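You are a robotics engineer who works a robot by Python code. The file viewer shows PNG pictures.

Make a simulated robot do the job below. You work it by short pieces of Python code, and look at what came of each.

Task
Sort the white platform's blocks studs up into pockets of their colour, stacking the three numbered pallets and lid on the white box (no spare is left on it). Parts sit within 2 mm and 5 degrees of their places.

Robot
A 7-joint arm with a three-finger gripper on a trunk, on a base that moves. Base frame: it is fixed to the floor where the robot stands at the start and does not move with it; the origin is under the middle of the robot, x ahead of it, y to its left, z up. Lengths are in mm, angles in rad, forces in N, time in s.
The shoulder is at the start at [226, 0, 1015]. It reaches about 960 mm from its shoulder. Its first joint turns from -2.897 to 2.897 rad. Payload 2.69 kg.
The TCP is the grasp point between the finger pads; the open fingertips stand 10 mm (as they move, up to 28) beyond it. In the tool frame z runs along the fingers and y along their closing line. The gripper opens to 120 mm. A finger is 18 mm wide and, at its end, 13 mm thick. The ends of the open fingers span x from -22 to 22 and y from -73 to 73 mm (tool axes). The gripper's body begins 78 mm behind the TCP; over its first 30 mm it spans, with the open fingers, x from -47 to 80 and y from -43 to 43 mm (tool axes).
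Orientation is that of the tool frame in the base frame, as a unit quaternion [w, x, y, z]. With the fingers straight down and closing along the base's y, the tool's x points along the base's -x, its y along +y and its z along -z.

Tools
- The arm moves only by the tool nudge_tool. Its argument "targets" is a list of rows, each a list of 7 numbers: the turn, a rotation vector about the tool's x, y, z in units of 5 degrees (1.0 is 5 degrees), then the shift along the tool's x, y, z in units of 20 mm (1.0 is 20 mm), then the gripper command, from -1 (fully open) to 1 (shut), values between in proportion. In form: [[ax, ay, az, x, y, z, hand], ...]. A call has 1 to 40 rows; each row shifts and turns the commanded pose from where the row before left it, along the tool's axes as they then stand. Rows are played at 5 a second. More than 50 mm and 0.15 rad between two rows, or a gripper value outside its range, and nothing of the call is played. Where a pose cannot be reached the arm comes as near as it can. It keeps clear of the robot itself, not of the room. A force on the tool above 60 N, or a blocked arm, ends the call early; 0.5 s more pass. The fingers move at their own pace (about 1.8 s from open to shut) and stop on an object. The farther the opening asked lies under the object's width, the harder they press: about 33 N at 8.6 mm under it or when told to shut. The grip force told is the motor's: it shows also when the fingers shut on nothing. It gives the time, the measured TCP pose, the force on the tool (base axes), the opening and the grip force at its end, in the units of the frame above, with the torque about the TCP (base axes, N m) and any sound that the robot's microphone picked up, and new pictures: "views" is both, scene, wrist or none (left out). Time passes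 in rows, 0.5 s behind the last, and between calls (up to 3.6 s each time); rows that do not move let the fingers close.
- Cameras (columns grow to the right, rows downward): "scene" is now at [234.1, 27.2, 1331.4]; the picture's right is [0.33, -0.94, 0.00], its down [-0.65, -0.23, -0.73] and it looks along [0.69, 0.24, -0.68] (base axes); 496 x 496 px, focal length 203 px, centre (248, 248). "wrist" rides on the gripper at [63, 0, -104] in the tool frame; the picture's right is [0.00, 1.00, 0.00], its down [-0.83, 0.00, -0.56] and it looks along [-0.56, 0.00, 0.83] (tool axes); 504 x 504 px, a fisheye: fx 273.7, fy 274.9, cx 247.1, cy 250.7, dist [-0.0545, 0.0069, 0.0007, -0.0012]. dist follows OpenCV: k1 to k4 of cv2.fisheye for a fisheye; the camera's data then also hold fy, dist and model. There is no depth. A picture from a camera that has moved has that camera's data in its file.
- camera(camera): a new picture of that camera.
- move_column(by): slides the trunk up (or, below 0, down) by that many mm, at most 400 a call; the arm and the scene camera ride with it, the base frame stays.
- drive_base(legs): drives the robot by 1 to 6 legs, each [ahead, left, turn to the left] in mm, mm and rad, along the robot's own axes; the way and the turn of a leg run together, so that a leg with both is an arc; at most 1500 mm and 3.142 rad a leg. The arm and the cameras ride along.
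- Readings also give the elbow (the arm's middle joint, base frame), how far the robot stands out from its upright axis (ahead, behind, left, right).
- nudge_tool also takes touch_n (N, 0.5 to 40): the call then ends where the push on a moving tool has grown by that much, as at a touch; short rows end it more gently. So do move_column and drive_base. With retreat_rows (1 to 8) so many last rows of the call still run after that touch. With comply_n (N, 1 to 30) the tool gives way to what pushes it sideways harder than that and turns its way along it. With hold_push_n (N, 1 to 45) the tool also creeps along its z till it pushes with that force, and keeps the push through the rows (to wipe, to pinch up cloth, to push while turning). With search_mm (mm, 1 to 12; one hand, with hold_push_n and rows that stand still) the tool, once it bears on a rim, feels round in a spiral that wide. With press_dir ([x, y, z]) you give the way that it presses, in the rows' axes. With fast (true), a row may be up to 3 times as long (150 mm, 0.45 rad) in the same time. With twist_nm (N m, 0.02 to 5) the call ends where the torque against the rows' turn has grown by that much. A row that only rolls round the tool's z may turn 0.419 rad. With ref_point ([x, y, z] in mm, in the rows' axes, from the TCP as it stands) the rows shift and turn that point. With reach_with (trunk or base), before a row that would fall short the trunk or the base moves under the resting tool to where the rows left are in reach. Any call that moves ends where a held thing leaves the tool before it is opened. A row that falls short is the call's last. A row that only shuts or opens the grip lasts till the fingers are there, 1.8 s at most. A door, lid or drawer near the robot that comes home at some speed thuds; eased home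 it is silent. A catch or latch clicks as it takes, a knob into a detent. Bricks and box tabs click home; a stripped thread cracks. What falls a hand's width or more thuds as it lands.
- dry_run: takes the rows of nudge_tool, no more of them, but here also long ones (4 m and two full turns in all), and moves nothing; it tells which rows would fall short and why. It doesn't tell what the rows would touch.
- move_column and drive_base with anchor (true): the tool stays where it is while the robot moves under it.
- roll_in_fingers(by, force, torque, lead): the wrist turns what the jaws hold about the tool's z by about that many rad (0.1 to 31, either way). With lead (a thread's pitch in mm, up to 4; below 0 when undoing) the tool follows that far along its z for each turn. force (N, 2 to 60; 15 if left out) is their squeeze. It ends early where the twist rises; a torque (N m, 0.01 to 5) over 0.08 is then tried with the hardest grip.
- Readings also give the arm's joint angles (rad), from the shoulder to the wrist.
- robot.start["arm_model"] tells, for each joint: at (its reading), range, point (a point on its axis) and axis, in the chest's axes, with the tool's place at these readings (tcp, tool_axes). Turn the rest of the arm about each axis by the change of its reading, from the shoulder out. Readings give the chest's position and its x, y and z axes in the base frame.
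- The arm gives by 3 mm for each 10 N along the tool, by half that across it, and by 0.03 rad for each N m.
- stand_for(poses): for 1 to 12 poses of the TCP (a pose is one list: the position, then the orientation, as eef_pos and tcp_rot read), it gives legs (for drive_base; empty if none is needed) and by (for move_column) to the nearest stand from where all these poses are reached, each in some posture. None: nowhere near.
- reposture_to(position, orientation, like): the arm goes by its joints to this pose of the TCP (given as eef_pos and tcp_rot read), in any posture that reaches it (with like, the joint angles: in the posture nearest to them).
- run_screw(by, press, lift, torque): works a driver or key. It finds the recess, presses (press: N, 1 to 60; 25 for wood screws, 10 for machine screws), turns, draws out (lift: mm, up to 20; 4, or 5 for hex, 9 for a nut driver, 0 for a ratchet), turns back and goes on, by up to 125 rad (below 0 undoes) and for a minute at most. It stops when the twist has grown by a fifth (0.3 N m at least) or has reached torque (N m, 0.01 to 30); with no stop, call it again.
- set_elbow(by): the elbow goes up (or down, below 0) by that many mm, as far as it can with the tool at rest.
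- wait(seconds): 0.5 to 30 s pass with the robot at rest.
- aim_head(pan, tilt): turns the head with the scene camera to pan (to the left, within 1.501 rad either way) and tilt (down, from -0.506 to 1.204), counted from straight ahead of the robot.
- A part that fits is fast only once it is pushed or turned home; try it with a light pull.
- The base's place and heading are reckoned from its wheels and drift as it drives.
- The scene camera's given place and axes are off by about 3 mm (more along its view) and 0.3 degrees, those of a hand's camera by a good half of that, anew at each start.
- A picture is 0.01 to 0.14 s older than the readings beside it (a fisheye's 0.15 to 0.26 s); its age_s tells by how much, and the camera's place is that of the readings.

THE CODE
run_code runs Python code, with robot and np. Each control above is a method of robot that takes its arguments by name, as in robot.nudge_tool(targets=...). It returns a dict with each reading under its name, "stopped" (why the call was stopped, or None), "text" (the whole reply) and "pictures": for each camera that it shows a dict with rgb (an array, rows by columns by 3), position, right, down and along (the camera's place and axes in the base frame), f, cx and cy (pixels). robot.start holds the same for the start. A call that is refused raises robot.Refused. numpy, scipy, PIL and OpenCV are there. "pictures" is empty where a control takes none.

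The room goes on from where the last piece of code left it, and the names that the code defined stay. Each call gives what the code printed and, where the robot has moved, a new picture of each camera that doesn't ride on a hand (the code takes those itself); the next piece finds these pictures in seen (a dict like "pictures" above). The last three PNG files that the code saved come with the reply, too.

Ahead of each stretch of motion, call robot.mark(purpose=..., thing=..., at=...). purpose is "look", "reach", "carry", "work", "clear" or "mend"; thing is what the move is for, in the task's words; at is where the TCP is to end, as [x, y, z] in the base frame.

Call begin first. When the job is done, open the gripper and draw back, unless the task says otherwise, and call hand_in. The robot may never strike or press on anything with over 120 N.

Request:
begin()

```text
The code runs in /workdir/runs/start0.
time: 0.0
eef_pos: [492.0, -170.3, 1072.6]
tcp_rot: [0.0, -0.001, 1.0, 0.0]
contact_force: [0.4, -0.5, -0.2]
torque: [-0.04, -0.01, -0.01]
width: 120.1
gripper_force: 0.1
joint angles: [-0.733, 2.11, 0.969, 2.061, 0.803, 1.758, 1.567]
elbow: [468.8, 179.0, 1216.9]
trunk travel left (down, up): [-592.0, 21.0]
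robot x, y, heading: [0.7, 1.4, -0.0]
stands out: [555.0, 306.0, 306.0, 306.0]
chest position: [126.6, 0.5, 1014.6]
chest axes: [[1.0, 0.0, 0.0], [0.0, 1.0, 0.0], [0.0, 0.0, 1.0]]
head pan, tilt: [0.335, 0.754]
at 0 s; pictures: scene
```

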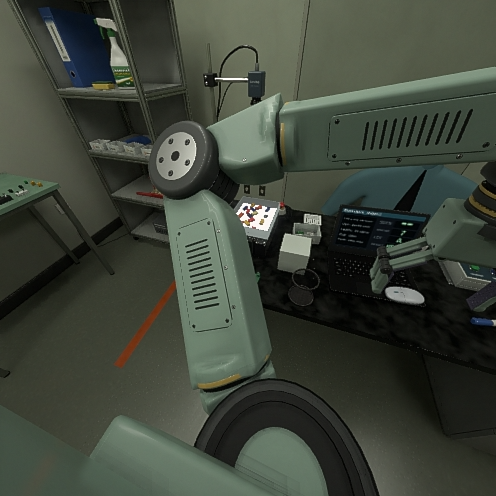

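```python
import numpy as np, cv2
from PIL import Image
s=robot.start
for k,v in s.items():
    if k not in('pictures',): print(k, v)
print({k:{a:b for a,b in v.items() if a!='rgb'} for k,v in s['pictures'].items()})
im=s['pictures']['scene']['rgb']
Image.fromarray(im[150:350,200:400]).resize((1000,1000),Image.LANCZOS).save('s0.png')
r=robot.camera(camera='wrist')
print(r['text'])
w=r['pictures']['wrist']
print({a:b for a,b in w.items() if a!='rgb'})
Image.fromarray(w['rgb']).resize((1008,1008),Image.LANCZOS).save('w0.png')
```

```text
stopped None
text time: 0.0
eef_pos: [492.0, -170.3, 1072.6]
tcp_rot: [0.0, -0.001, 1.0, 0.0]
contact_force: [0.4, -0.5, -0.2]
torque: [-0.04, -0.01, -0.01]
width: 120.1
gripper_force: 0.1
joint angles: [-0.733, 2.11, 0.969, 2.061, 0.803, 1.758, 1.567]
elbow: [468.8, 179.0, 1216.9]
trunk travel left (down, up): [-592.0, 21.0]
robot x, y, heading: [0.7, 1.4, -0.0]
stands out: [555.0, 306.0, 306.0, 306.0]
chest position: [126.6, 0.5, 1014.6]
chest axes: [[1.0, 0.0, 0.0], [0.0, 1.0, 0.0], [0.0, 0.0, 1.0]]
head pan, tilt: [0.335, 0.754]
time 0.0
eef_pos [492.0, -170.3, 1072.6]
tcp_rot [0.0, -0.001, 1.0, 0.0]
contact_force [0.4, -0.5, -0.2]
torque [-0.04, -0.01, -0.01]
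width 120.1
gripper_force 0.1
joint angles [-0.733, 2.11, 0.969, 2.061, 0.803, 1.758, 1.567]
elbow [468.8, 179.0, 1216.9]
trunk travel left (down, up) [-592.0, 21.0]
robot x, y, heading [0.7, 1.4, -0.0]
stands out [555.0, 306.0, 306.0, 306.0]
chest position [126.6, 0.5, 1014.6]
chest axes [[1.0, 0.0, 0.0], [0.0, 1.0, 0.0], [0.0, 0.0, 1.0]]
head pan, tilt [0.335, 0.754]
arm_model {'at': [-0.73339, 2.11098, 0.96918, 2.06088, 0.80303, 1.7579, 1.56713], 'range': [[-2.86234, 2.86234], [-1.15192, 2.16421], [-2.56563, 2.56563], [0.03491, 2.56563], [-2.86234, 2.86234], [-2.00713, 2.00713], [-3.00197, 3.00197]], 'point': [[100.0, 0.0, 100.0], [100.0, 0.0, 0.0], [168.8, 62.0, 55.5], [341.2, 178.2, 202.2], [366.2, 69.5, 247.8], [365.2, -171.1, 293.4], [365.2, -171.1, 223.4]], 'axis': [[0.0, 0.0, -1.0], [0.6693, -0.743, 0.0], [0.6372, 0.574, 0.5142], [0.6938, -0.1368, -0.707], [-0.0039, -0.9825, 0.1863], [1.0, -0.004, -0.0002], [-0.0002, -0.0002, -1.0]], 'slides': [False, False, False, False, False, False, False], 'tcp': [365.2, -171.1, 58.0], 'tool_axes': [[-1.0, 0.0003, 0.0002], [0.0003, 1.0, -0.0002], [-0.0002, -0.0002, -1.0]]}
{'scene': {'position': array([ 234.1,   27.2, 1331.4]), 'right': array([ 0.3296, -0.9441,  0.    ]), 'down': array([-0.6457, -0.2254, -0.7295]), 'along': array([ 0.6888,  0.2405, -0.6839]), 'f': 203.4, 'cx': 248.0, 'cy': 248.0, 'age_s': 0.084}, 'wrist': {'position': array([ 428.5, -170.7, 1177.6]), 'right': array([-4.6e-03,  1.0e+00,  5.0e-04]), 'down': array([0.831 , 0.0035, 0.5561]), 'along': array([ 0.5561,  0.003 , -0.8311]), 'f': 273.7, 'cx': 247.1, 'cy': 250.7, 'fy': 274.9, 'dist': array([-0.0545,  0.0069,  0.0007, -0.0012]), 'model': 'fisheye', 'age_s': 0.217}}
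taken
{'position': array([ 428.5, -170.7, 1177.6]), 'right': array([-4.6e-03,  1.0e+00,  5.0e-04]), 'down': array([0.831 , 0.0035, 0.5561]), 'along': array([ 0.5561,  0.003 , -0.8311]), 'f': 273.7, 'cx': 247.1, 'cy': 250.7, 'fy': 274.9, 'dist': array([-0.0545,  0.0069,  0.0007, -0.0012]), 'model': 'fisheye', 'age_s': 0.217}
at 0 s; pictures: s0.png, w0.png
```

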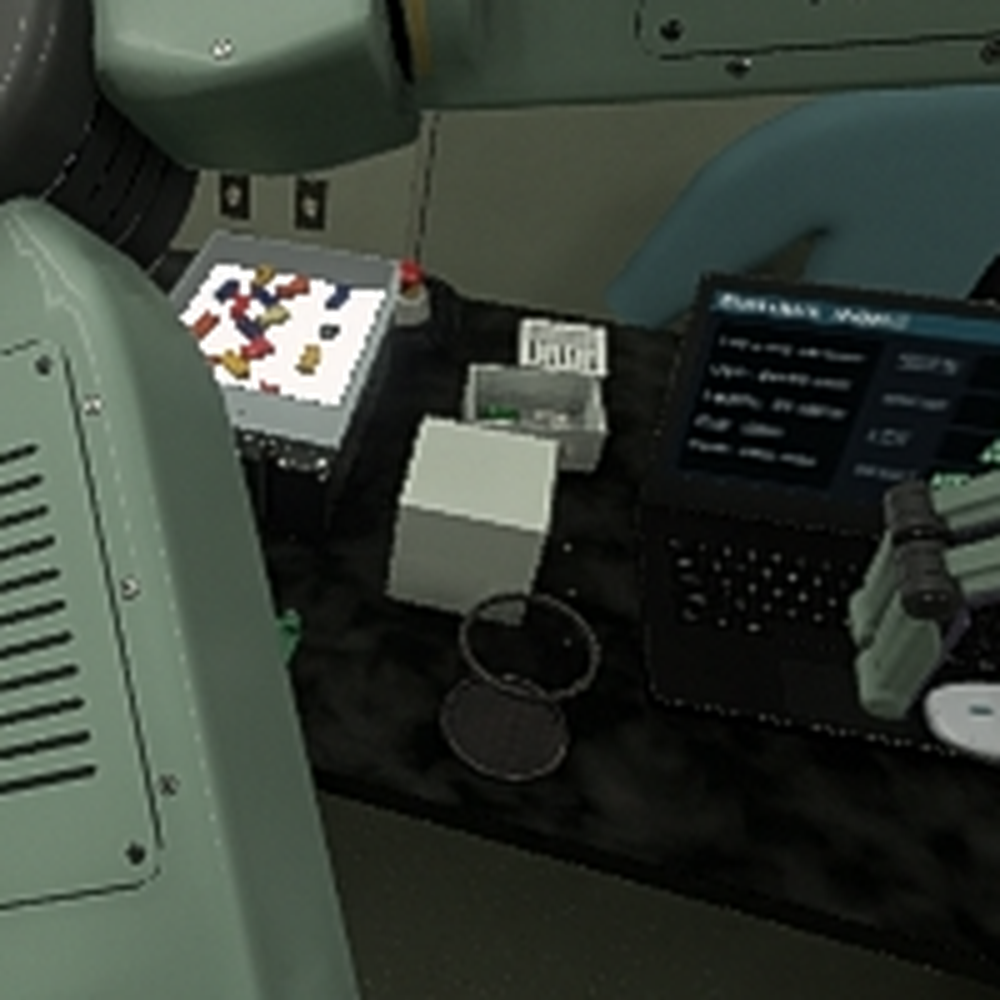

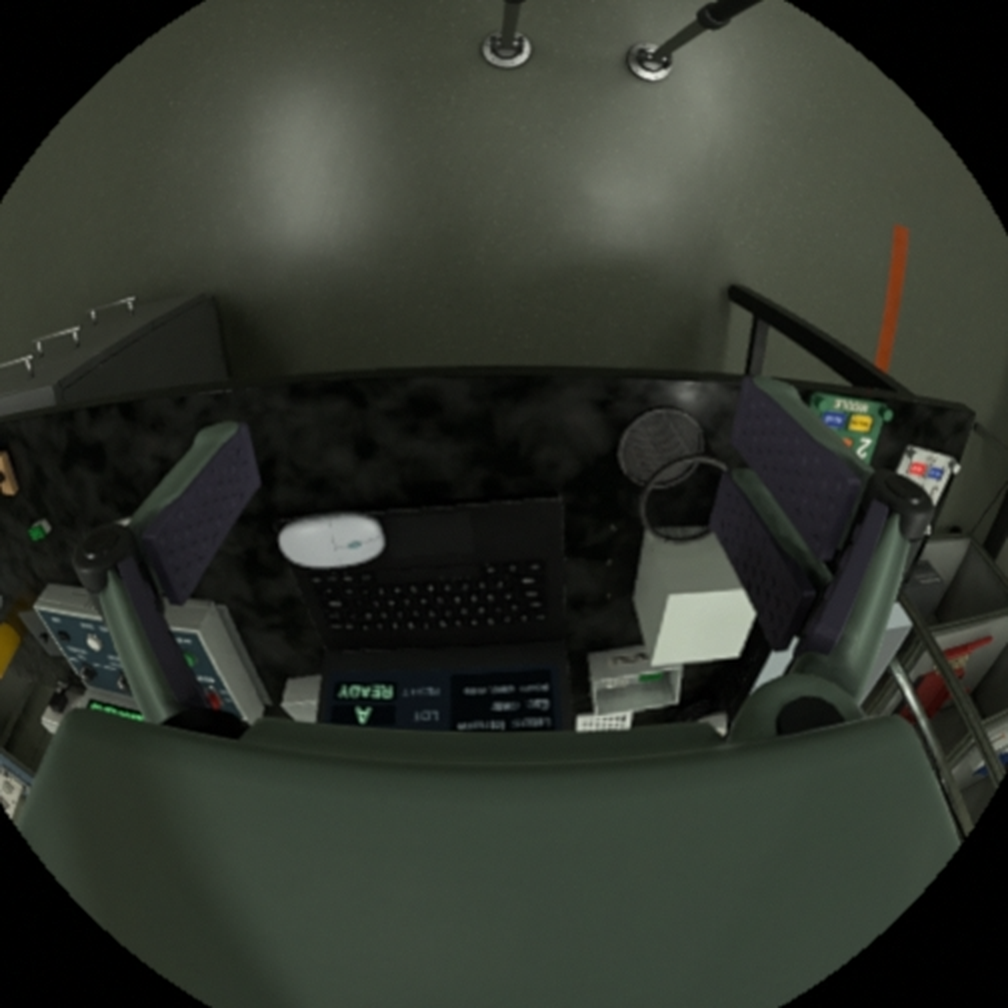

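```python
from scipy.spatial.transform import Rotation as Rot
np.set_printoptions(precision=2,suppress=True,linewidth=150)
def camR(c): return np.array([c['right'],c['down'],c['along']],float).T
def ray(c,uv):
    uv=np.atleast_2d(np.array(uv,float))
    if c.get('model')=='fisheye':
        x=(uv[:,0]-c['cx'])/c['f']; y=(uv[:,1]-c['cy'])/c['fy']
        rd=np.hypot(x,y); th=rd.copy(); k=c['dist']
        for _ in range(20):
            th=rd/(1+k[0]*th**2+k[1]*th**4+k[2]*th**6+k[3]*th**8)
        s=np.sin(th)/np.maximum(rd,1e-9)
        d=np.stack([x*s,y*s,np.cos(th)],1)
    else:
        d=np.stack([(uv[:,0]-c['cx'])/c['f'],(uv[:,1]-c['cy'])/c['f'],np.ones(len(uv))],1)
        d/=np.linalg.norm(d,axis=1)[:,None]
    return d@camR(c).T
def proj(c,P):
    P=np.array(P,float); sh=P.shape[:-1]; P=P.reshape(-1,3)
    q=(P-c['position'])@camR(c)
    if c.get('model')=='fisheye':
        r=np.hypot(q[:,0],q[:,1]); th=np.arctan2(r,q[:,2]); k=c['dist']
        td=th*(1+k[0]*th**2+k[1]*th**4+k[2]*th**6+k[3]*th**8)
        s=td/np.maximum(r,1e-9)
        uv=np.stack([c['cx']+c['f']*q[:,0]*s,c['cy']+c['fy']*q[:,1]*s],1)
    else:
        uv=np.stack([c['cx']+c['f']*q[:,0]/q[:,2],c['cy']+c['f']*q[:,1]/q[:,2]],1)
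    return uv.reshape(sh+(2,))
def onz(c,uv,z):
    d=ray(c,uv); t=(z-c['position'][2])/d[:,2]
    return c['position']+d*t[:,None]
def tri(obs):
    A=np.zeros((3,3));b=np.zeros(3)
    for c,uv in obs:
        d=ray(c,uv)[0]; M=np.eye(3)-np.outer(d,d); A+=M; b+=M@c['position']
    P=np.linalg.solve(A,b)
    return P,[round(float(np.linalg.norm(proj(c,P)-np.array(uv))),2) for c,uv in obs]
S0=s['pictures']['scene']; W0=w
for a,b in [((311.4,238),(326,331.5)),((309.5,256.5),(334,297)),((285.6,234),(370,329)),((300.5,295),(331,224)),((404.5,295.5),(166,270))]:
    print(tri([(S0,a),(W0,b)]))
Image.fromarray(W0['rgb'][180:340,360:504]).resize((1008,1120),Image.BICUBIC).save('w1.png')
Image.fromarray(S0['rgb'][30:330,150:350]).resize((800,1200),Image.BICUBIC).save('s1.png')
```

```text
(array([860.56,  -5.57, 834.45]), [0.8, 1.41])
(array([761.03, -10.91, 833.97]), [0.65, 1.22])
(array([846.92,  89.96, 843.71]), [0.28, 0.5])
(array([661.1 , -11.81, 744.38]), [0.83, 1.48])
(array([ 745.06, -323.68,  776.52]), [1.06, 1.56])
at 0 s; pictures: w1.png, s1.png
```

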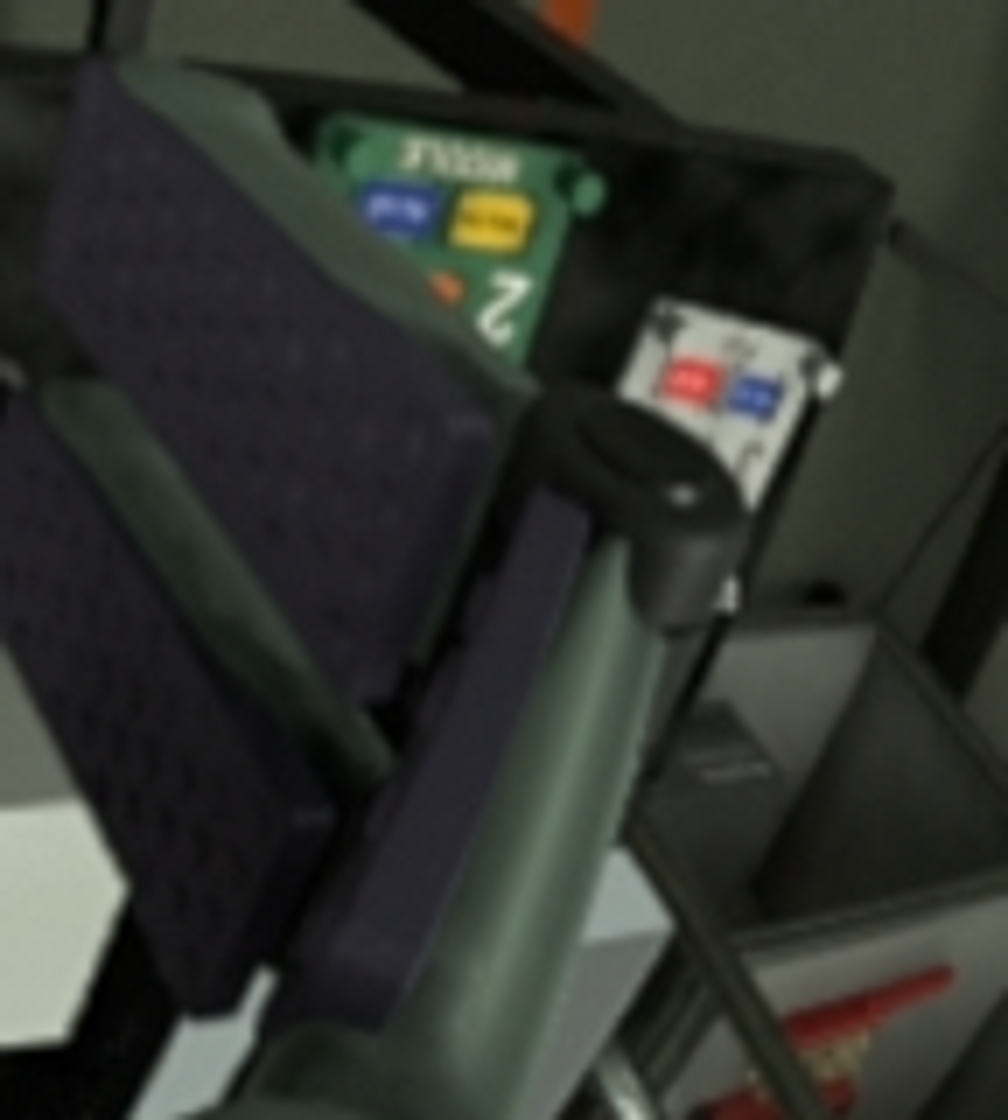

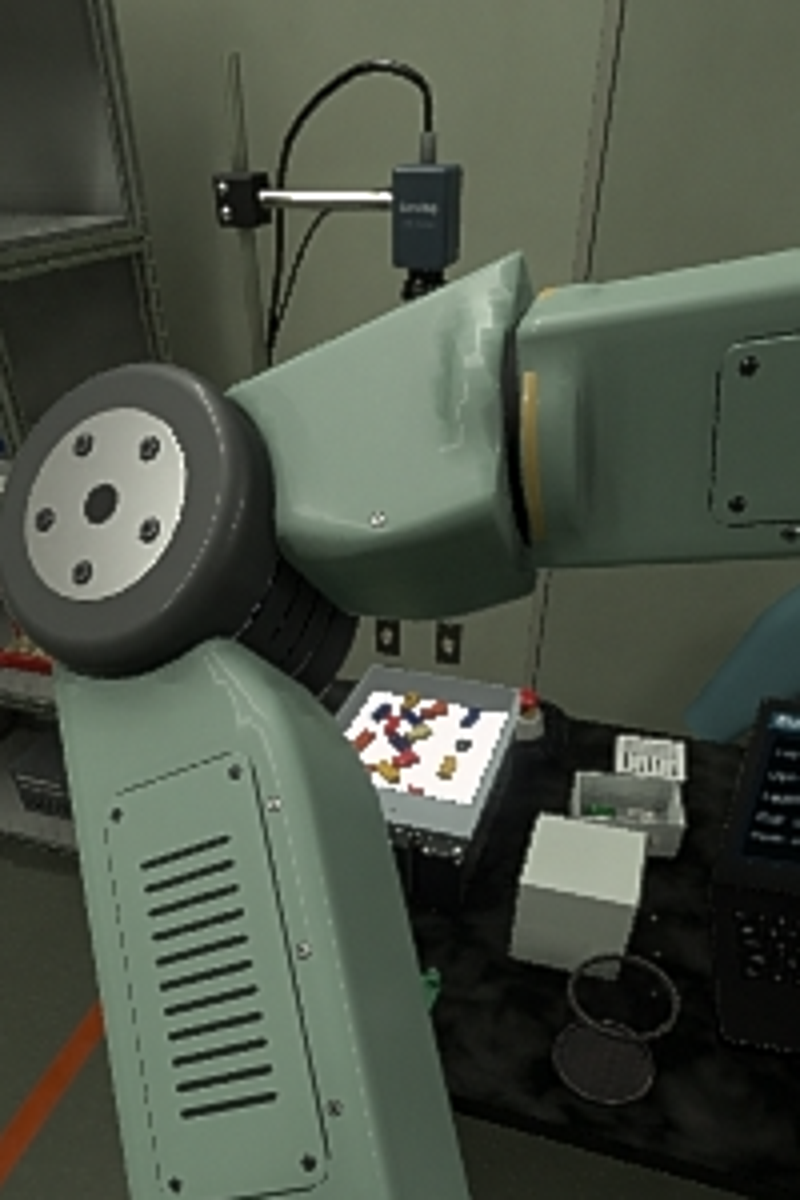

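```python
print('desk edge',onz(W0,[(250,184),(400,194),(485,204),(0,206),(458,280)],745))
print('desk edge s',onz(S0,[(265,308),(400,346),(495,370)],745))
print('pal2',onz(W0,[(406,198),(444,203),(433,232)],750))
print('pal?',onz(W0,[(454,223),(478,229),(464,266)],750))
print('plat',onz(S0,[(243.5,196.5),(280.5,202),(267.5,239),(234,215)],860))
print('cup',onz(S0,[(306,279)],840))
print('laptop',onz(S0,[(341,205),(430,216)],930))
print('cam',onz(S0,[(256,100)],1200),ray(S0,(256,100)))
print(tri([(S0,(267.5,239)),(W0,(386,325))]))
```

```text
desk edge [[ 584.57 -164.91  745.  ]
 [ 586.89  122.52  745.  ]
 [ 579.39  409.04  745.  ]
 [ 585.07 -795.32  745.  ]
 [ 813.9   423.02  745.  ]]
desk edge s [[ 577.08   89.23  745.  ]
 [ 587.51 -297.68  745.  ]
 [ 601.04 -517.22  745.  ]]
pal2 [[591.87 135.97 750.  ]
 [592.23 245.92 750.  ]
 [663.64 239.2  750.  ]]
pal? [[637.18 300.81 750.  ]
 [647.11 408.25 750.  ]
 [761.32 413.23 750.  ]]
plat [[1032.05  327.93  860.  ]
 [1040.32  154.95  860.  ]
 [ 775.92  142.92  860.  ]
 [ 876.65  312.31  860.  ]]
cup [[657.08 -11.78 840.  ]]
laptop [[ 973.73  -81.56  930.  ]
 [ 999.55 -373.97  930.  ]]
cam [[1239.68  342.52 1200.  ]] [[ 0.95  0.3  -0.12]]
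(array([870.83, 159.42, 798.84]), [3.97, 6.85])
at 0 s; pictures: none, as the robot has not moved
```

```python
robot.mark(purpose='reach',thing='pallets and blocks on the desk',at=[642,60,1072])
r=robot.drive_base(legs=[[150,230,0]])
print(r['text'])
S1=r['pictures']['scene']
W1=robot.camera(camera='wrist')['pictures']['wrist']
Image.fromarray(W1['rgb']).resize((1008,1008),Image.LANCZOS).save('w0.png')
Image.fromarray(S1['rgb']).resize((992,992),Image.LANCZOS).save('s0.png')
```

```text
time: 2.6
eef_pos: [641.3, 54.5, 1072.7]
tcp_rot: [0.0, 0.002, 1.0, 0.0]
contact_force: [-0.1, -0.3, 0.1]
torque: [-0.01, 0.0, 0.0]
width: 120.1
gripper_force: 0.1
joint angles: [-0.733, 2.11, 0.969, 2.061, 0.803, 1.758, 1.567]
elbow: [618.0, 402.6, 1219.4]
trunk travel left (down, up): [-592.0, 21.0]
robot x, y, heading: [149.3, 225.9, -0.004]
stands out: [555.0, 306.0, 306.0, 306.0]
chest position: [277.4, 228.4, 1014.4]
chest axes: [[1.0, -0.0031, 0.0], [0.0031, 1.0, -0.0002], [0.0, 0.0002, 1.0]]
head pan, tilt: [0.335, 0.754]
at 3 s; pictures: scene, w0.png, s0.png
```

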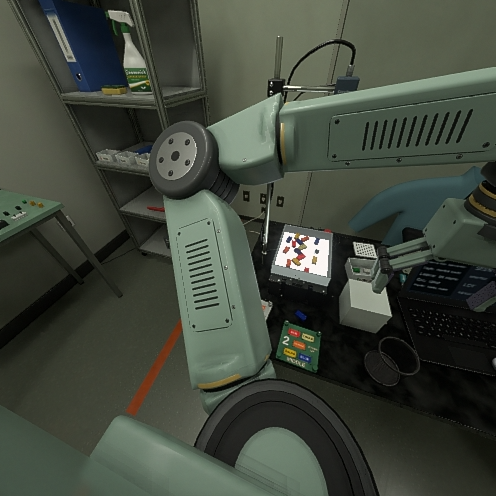

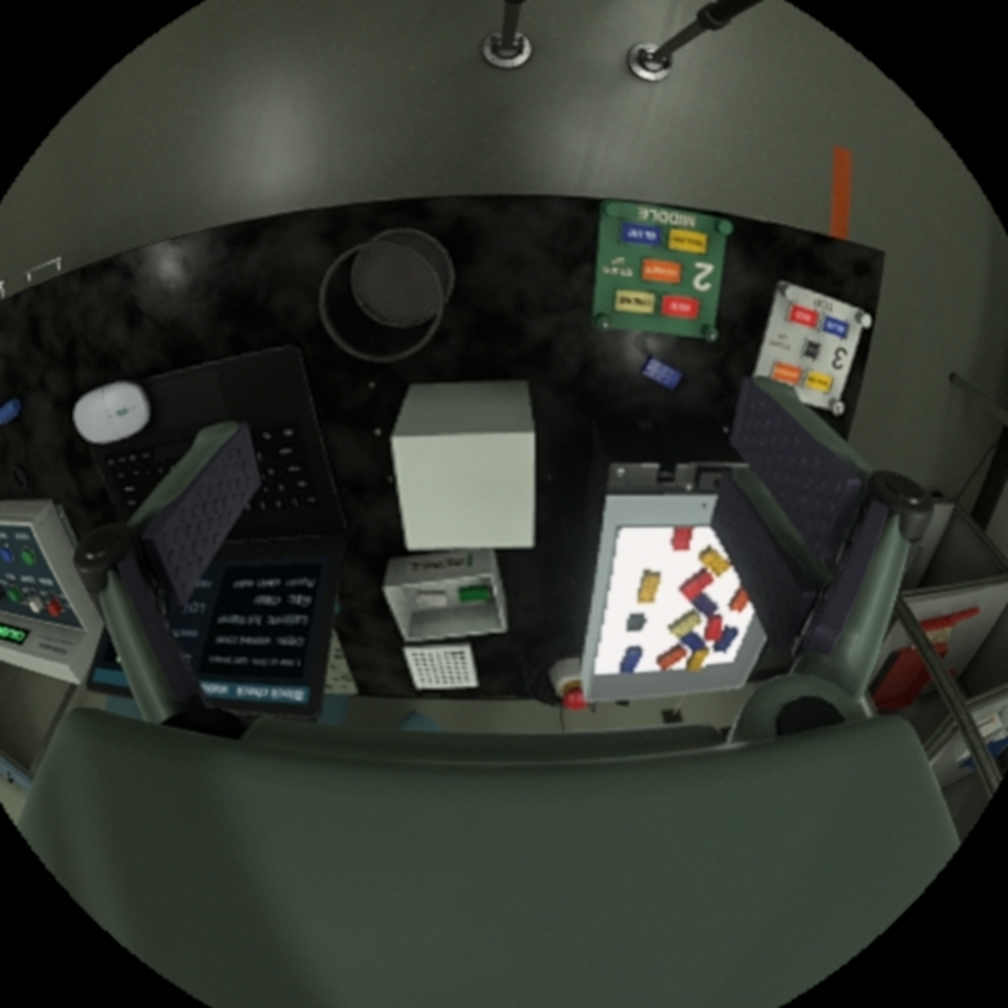

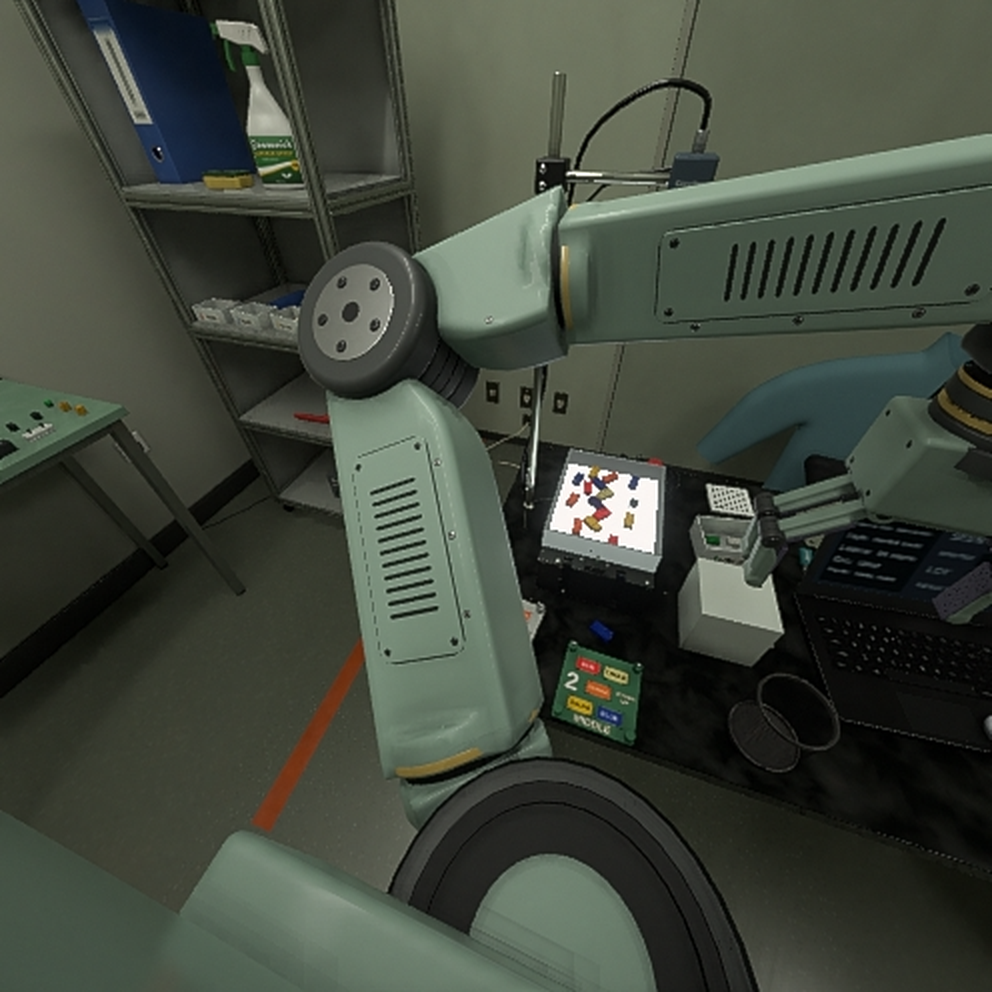

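```python
def crop(c,x0,y0,x1,y1,k,name,gamma=1.0):
    im=c['rgb'][y0:y1,x0:x1].astype(np.float32)/255
    im=(im**gamma*255).astype(np.uint8)
    Image.fromarray(im).resize((int((x1-x0)*k),int((y1-y0)*k)),Image.BICUBIC).save(name)
crop(W1,280,90,460,230,6,'a.png',0.7)
crop(W1,170,210,400,370,5,'b.png',0.7)
crop(W0,0,170,150,420,5,'c.png',0.7)
```

```text
at 3 s; pictures: a.png, b.png, c.png
```

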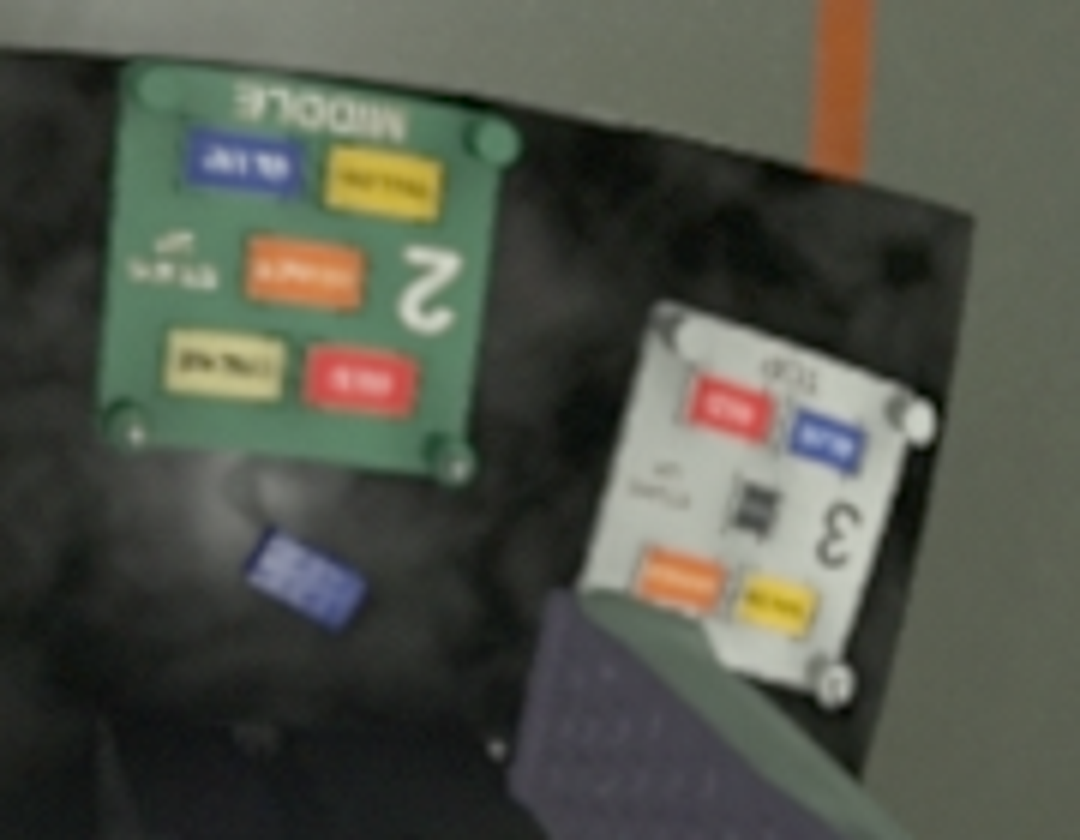

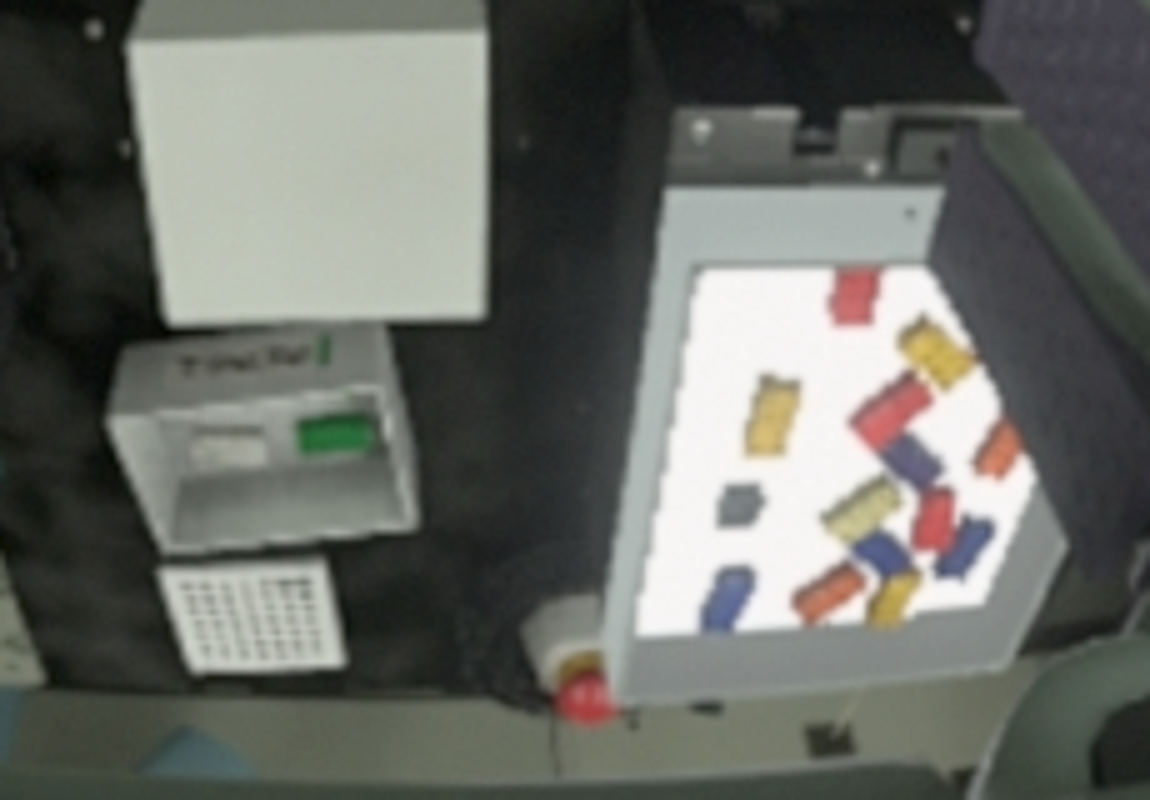

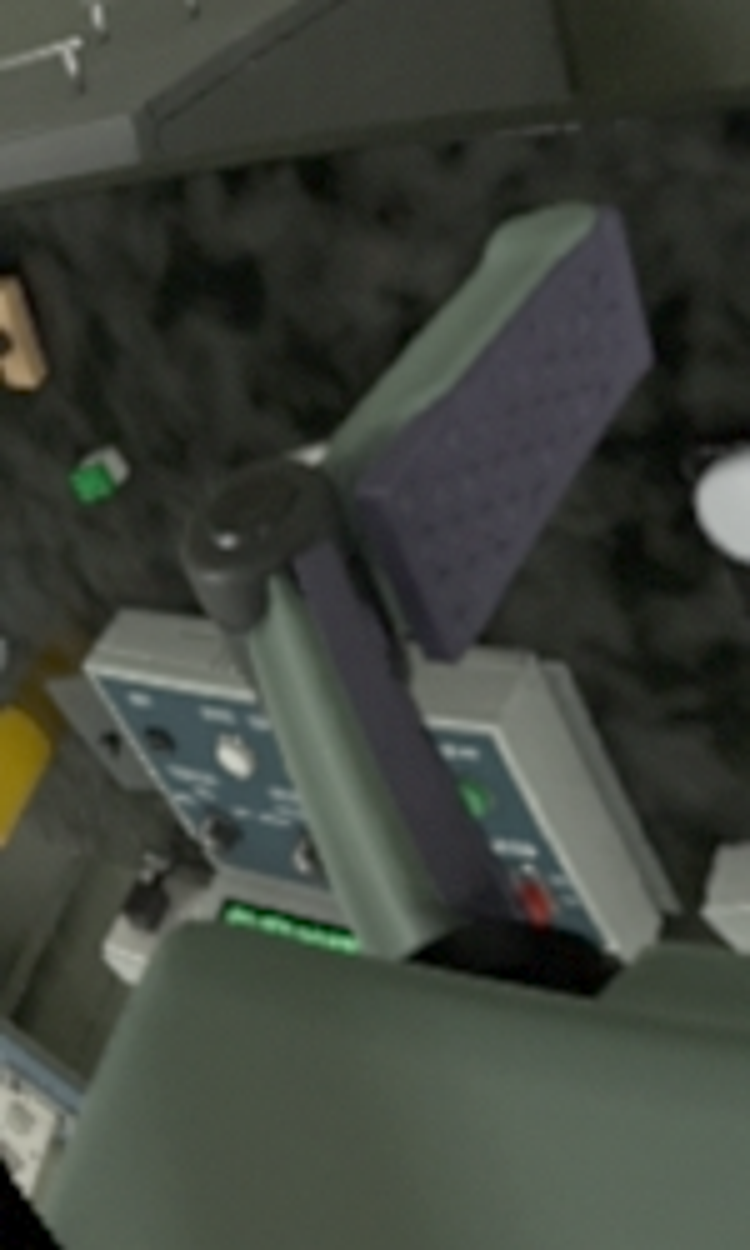

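```python
robot.mark(purpose='look',thing='pallet 1 and lid',at=[641,54,1072])
r=robot.aim_head(pan=-0.7,tilt=0.7)
S2=r['pictures']['scene']
crop(S2,0,0,496,496,2,'a.png',0.7)
crop(S1,0,150,100,260,8,'b.png',0.8)
crop(S1,230,190,400,390,6,'c.png',0.6)
```

```text
at 4 s; pictures: scene, a.png, b.png, c.png
```

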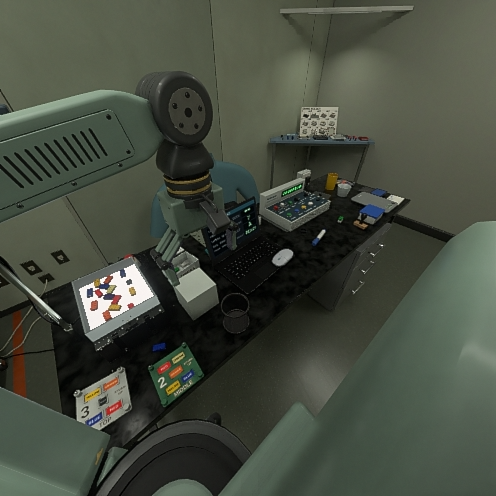

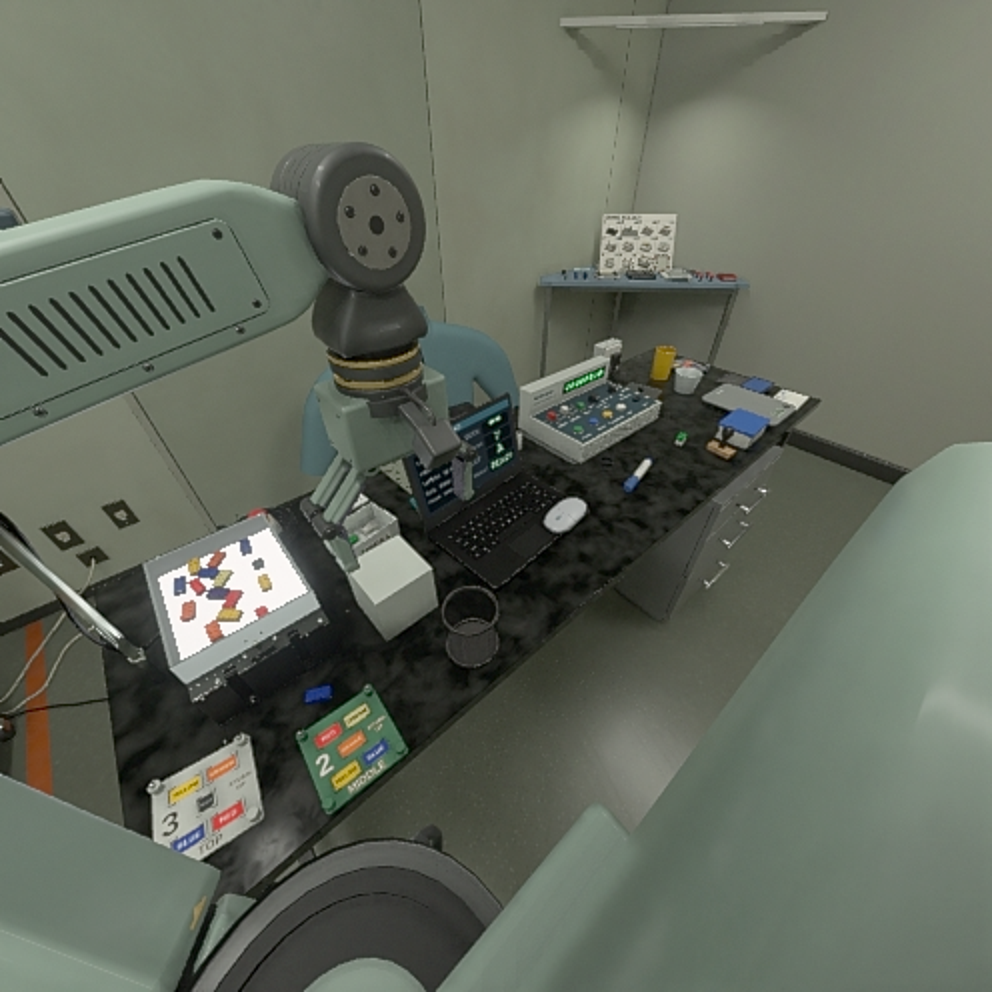

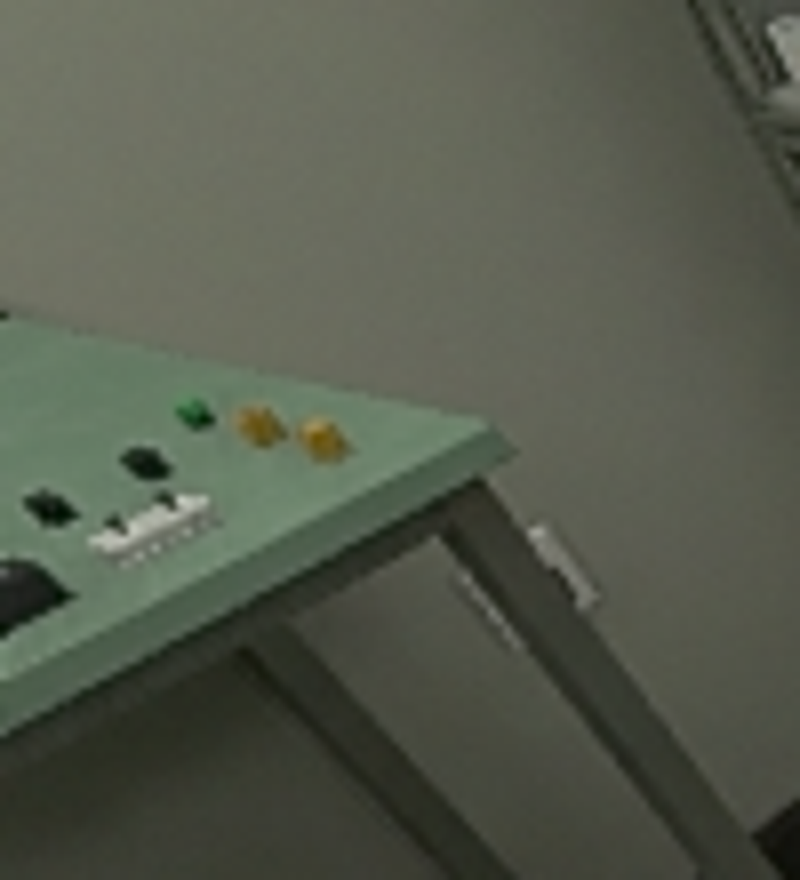

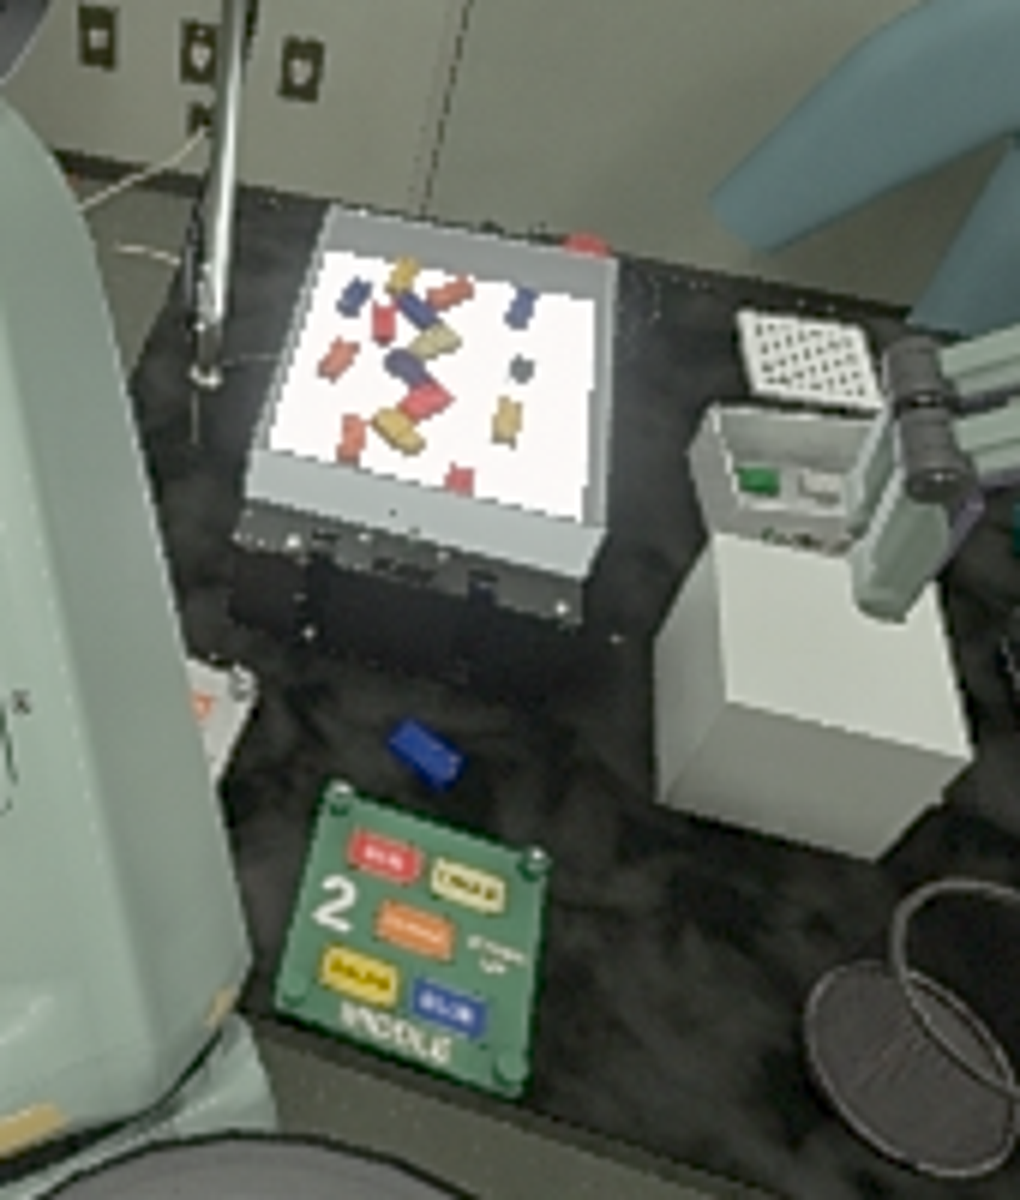

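```python
crop(S2,290,160,420,260,8,'a.png',0.7)
crop(S2,50,300,260,450,5,'b.png',0.55)
crop(S2,150,190,300,340,7,'c.png',0.55)
print(tri([(S1,(230+415/6,190+930/6)),(W1,(280+305/6,90+272/6)),(S2,(175.5,372))]))
print(tri([(W1,(280+728/6,90+408/6)),(S2,(114.5,408)),(W0,(360+692/7,180+380/7))]))
print(tri([(S1,(230+428/6,190+752/6)),(W1,(280+308/6,90+580/6)),(S2,(159,347))]))
print(tri([(S1,(230+520/6,190+368/6)),(W1,(170+740/5,210+505/5))]))
```

```text
(array([644.29, 192.77, 750.83]), [1.44, 1.29, 1.11])
(array([663.9 , 330.91, 753.42]), [0.73, 0.48, 0.17])
(array([732.34, 200.83, 755.44]), [1.21, 0.99, 1.15])
(array([953.61, 194.32, 827.45]), [0.68, 1.22])
at 4 s; pictures: a.png, b.png, c.png
```

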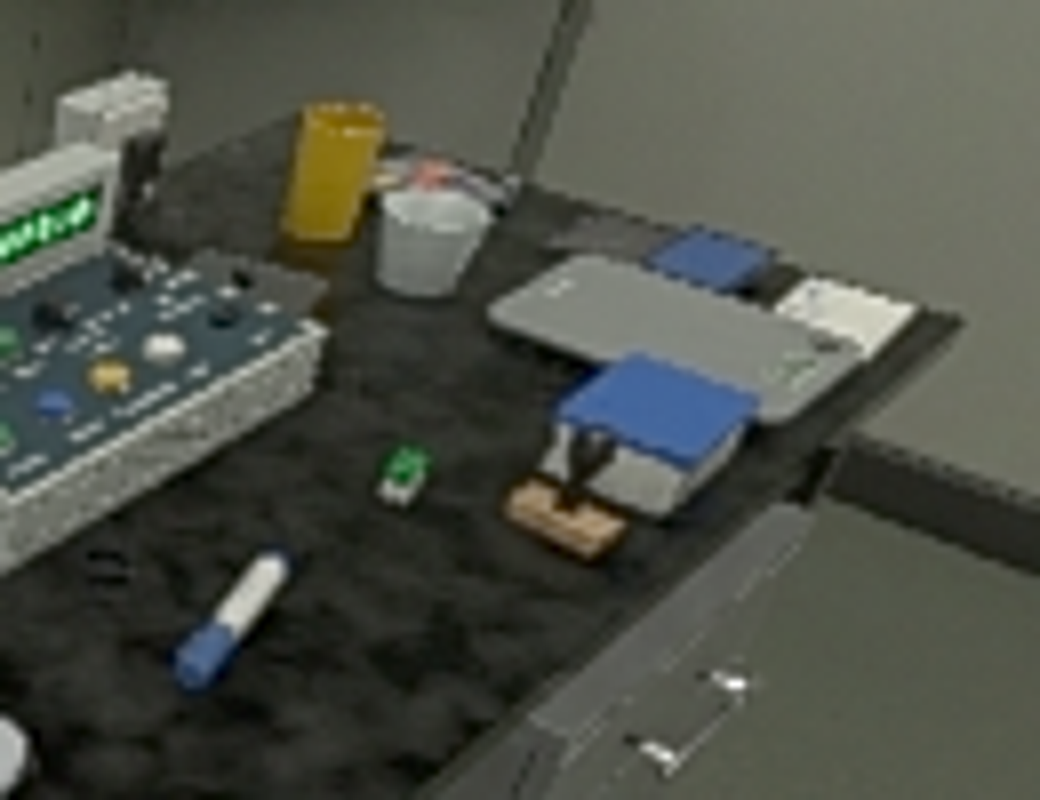

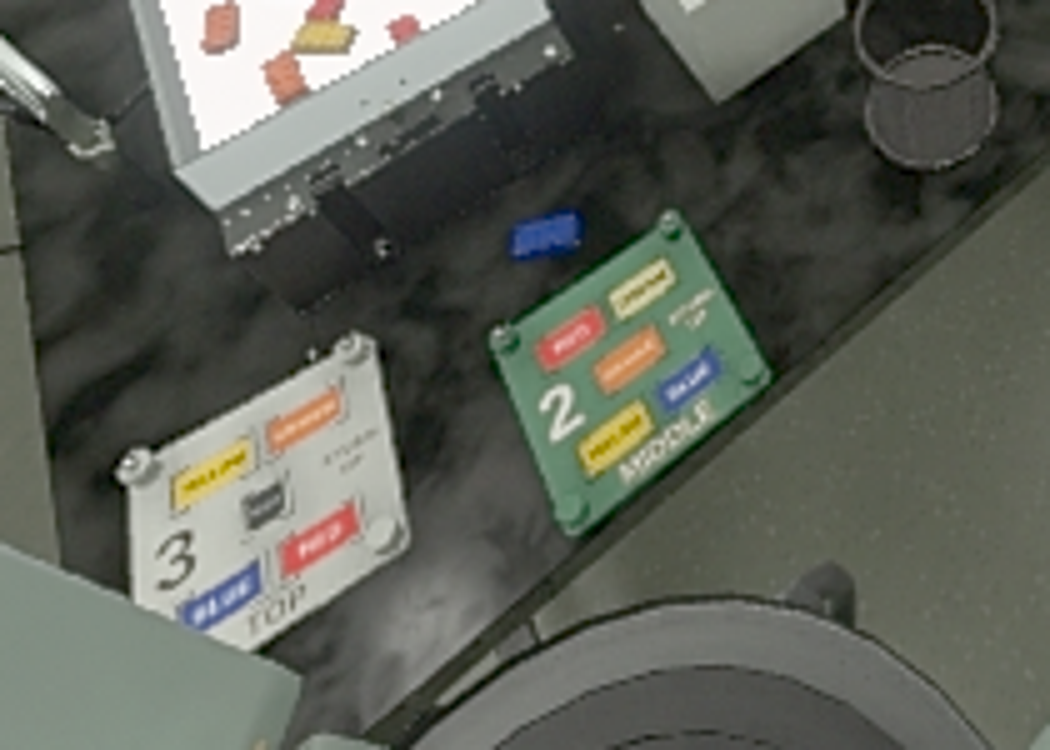

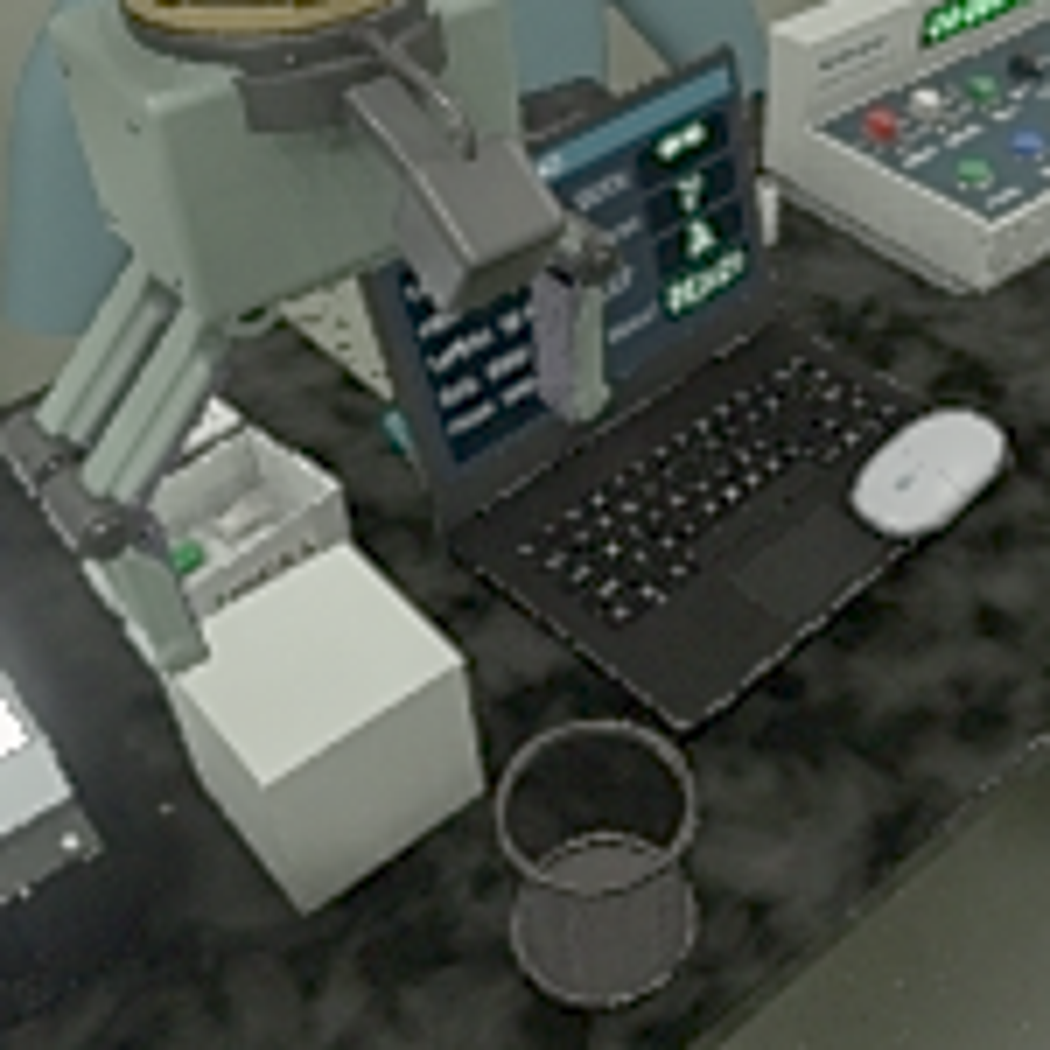

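```python
r=robot.aim_head(pan=1.45,tilt=0.6)
S3=r['pictures']['scene']
crop(S3,0,0,496,496,2,'a.png',0.7)
crop(W1,140,230,260,370,8,'b.png',0.55)
crop(S0,60,60,200,260,5,'c.png',0.6)
```

```text
at 7 s; pictures: scene, a.png, b.png, c.png
```

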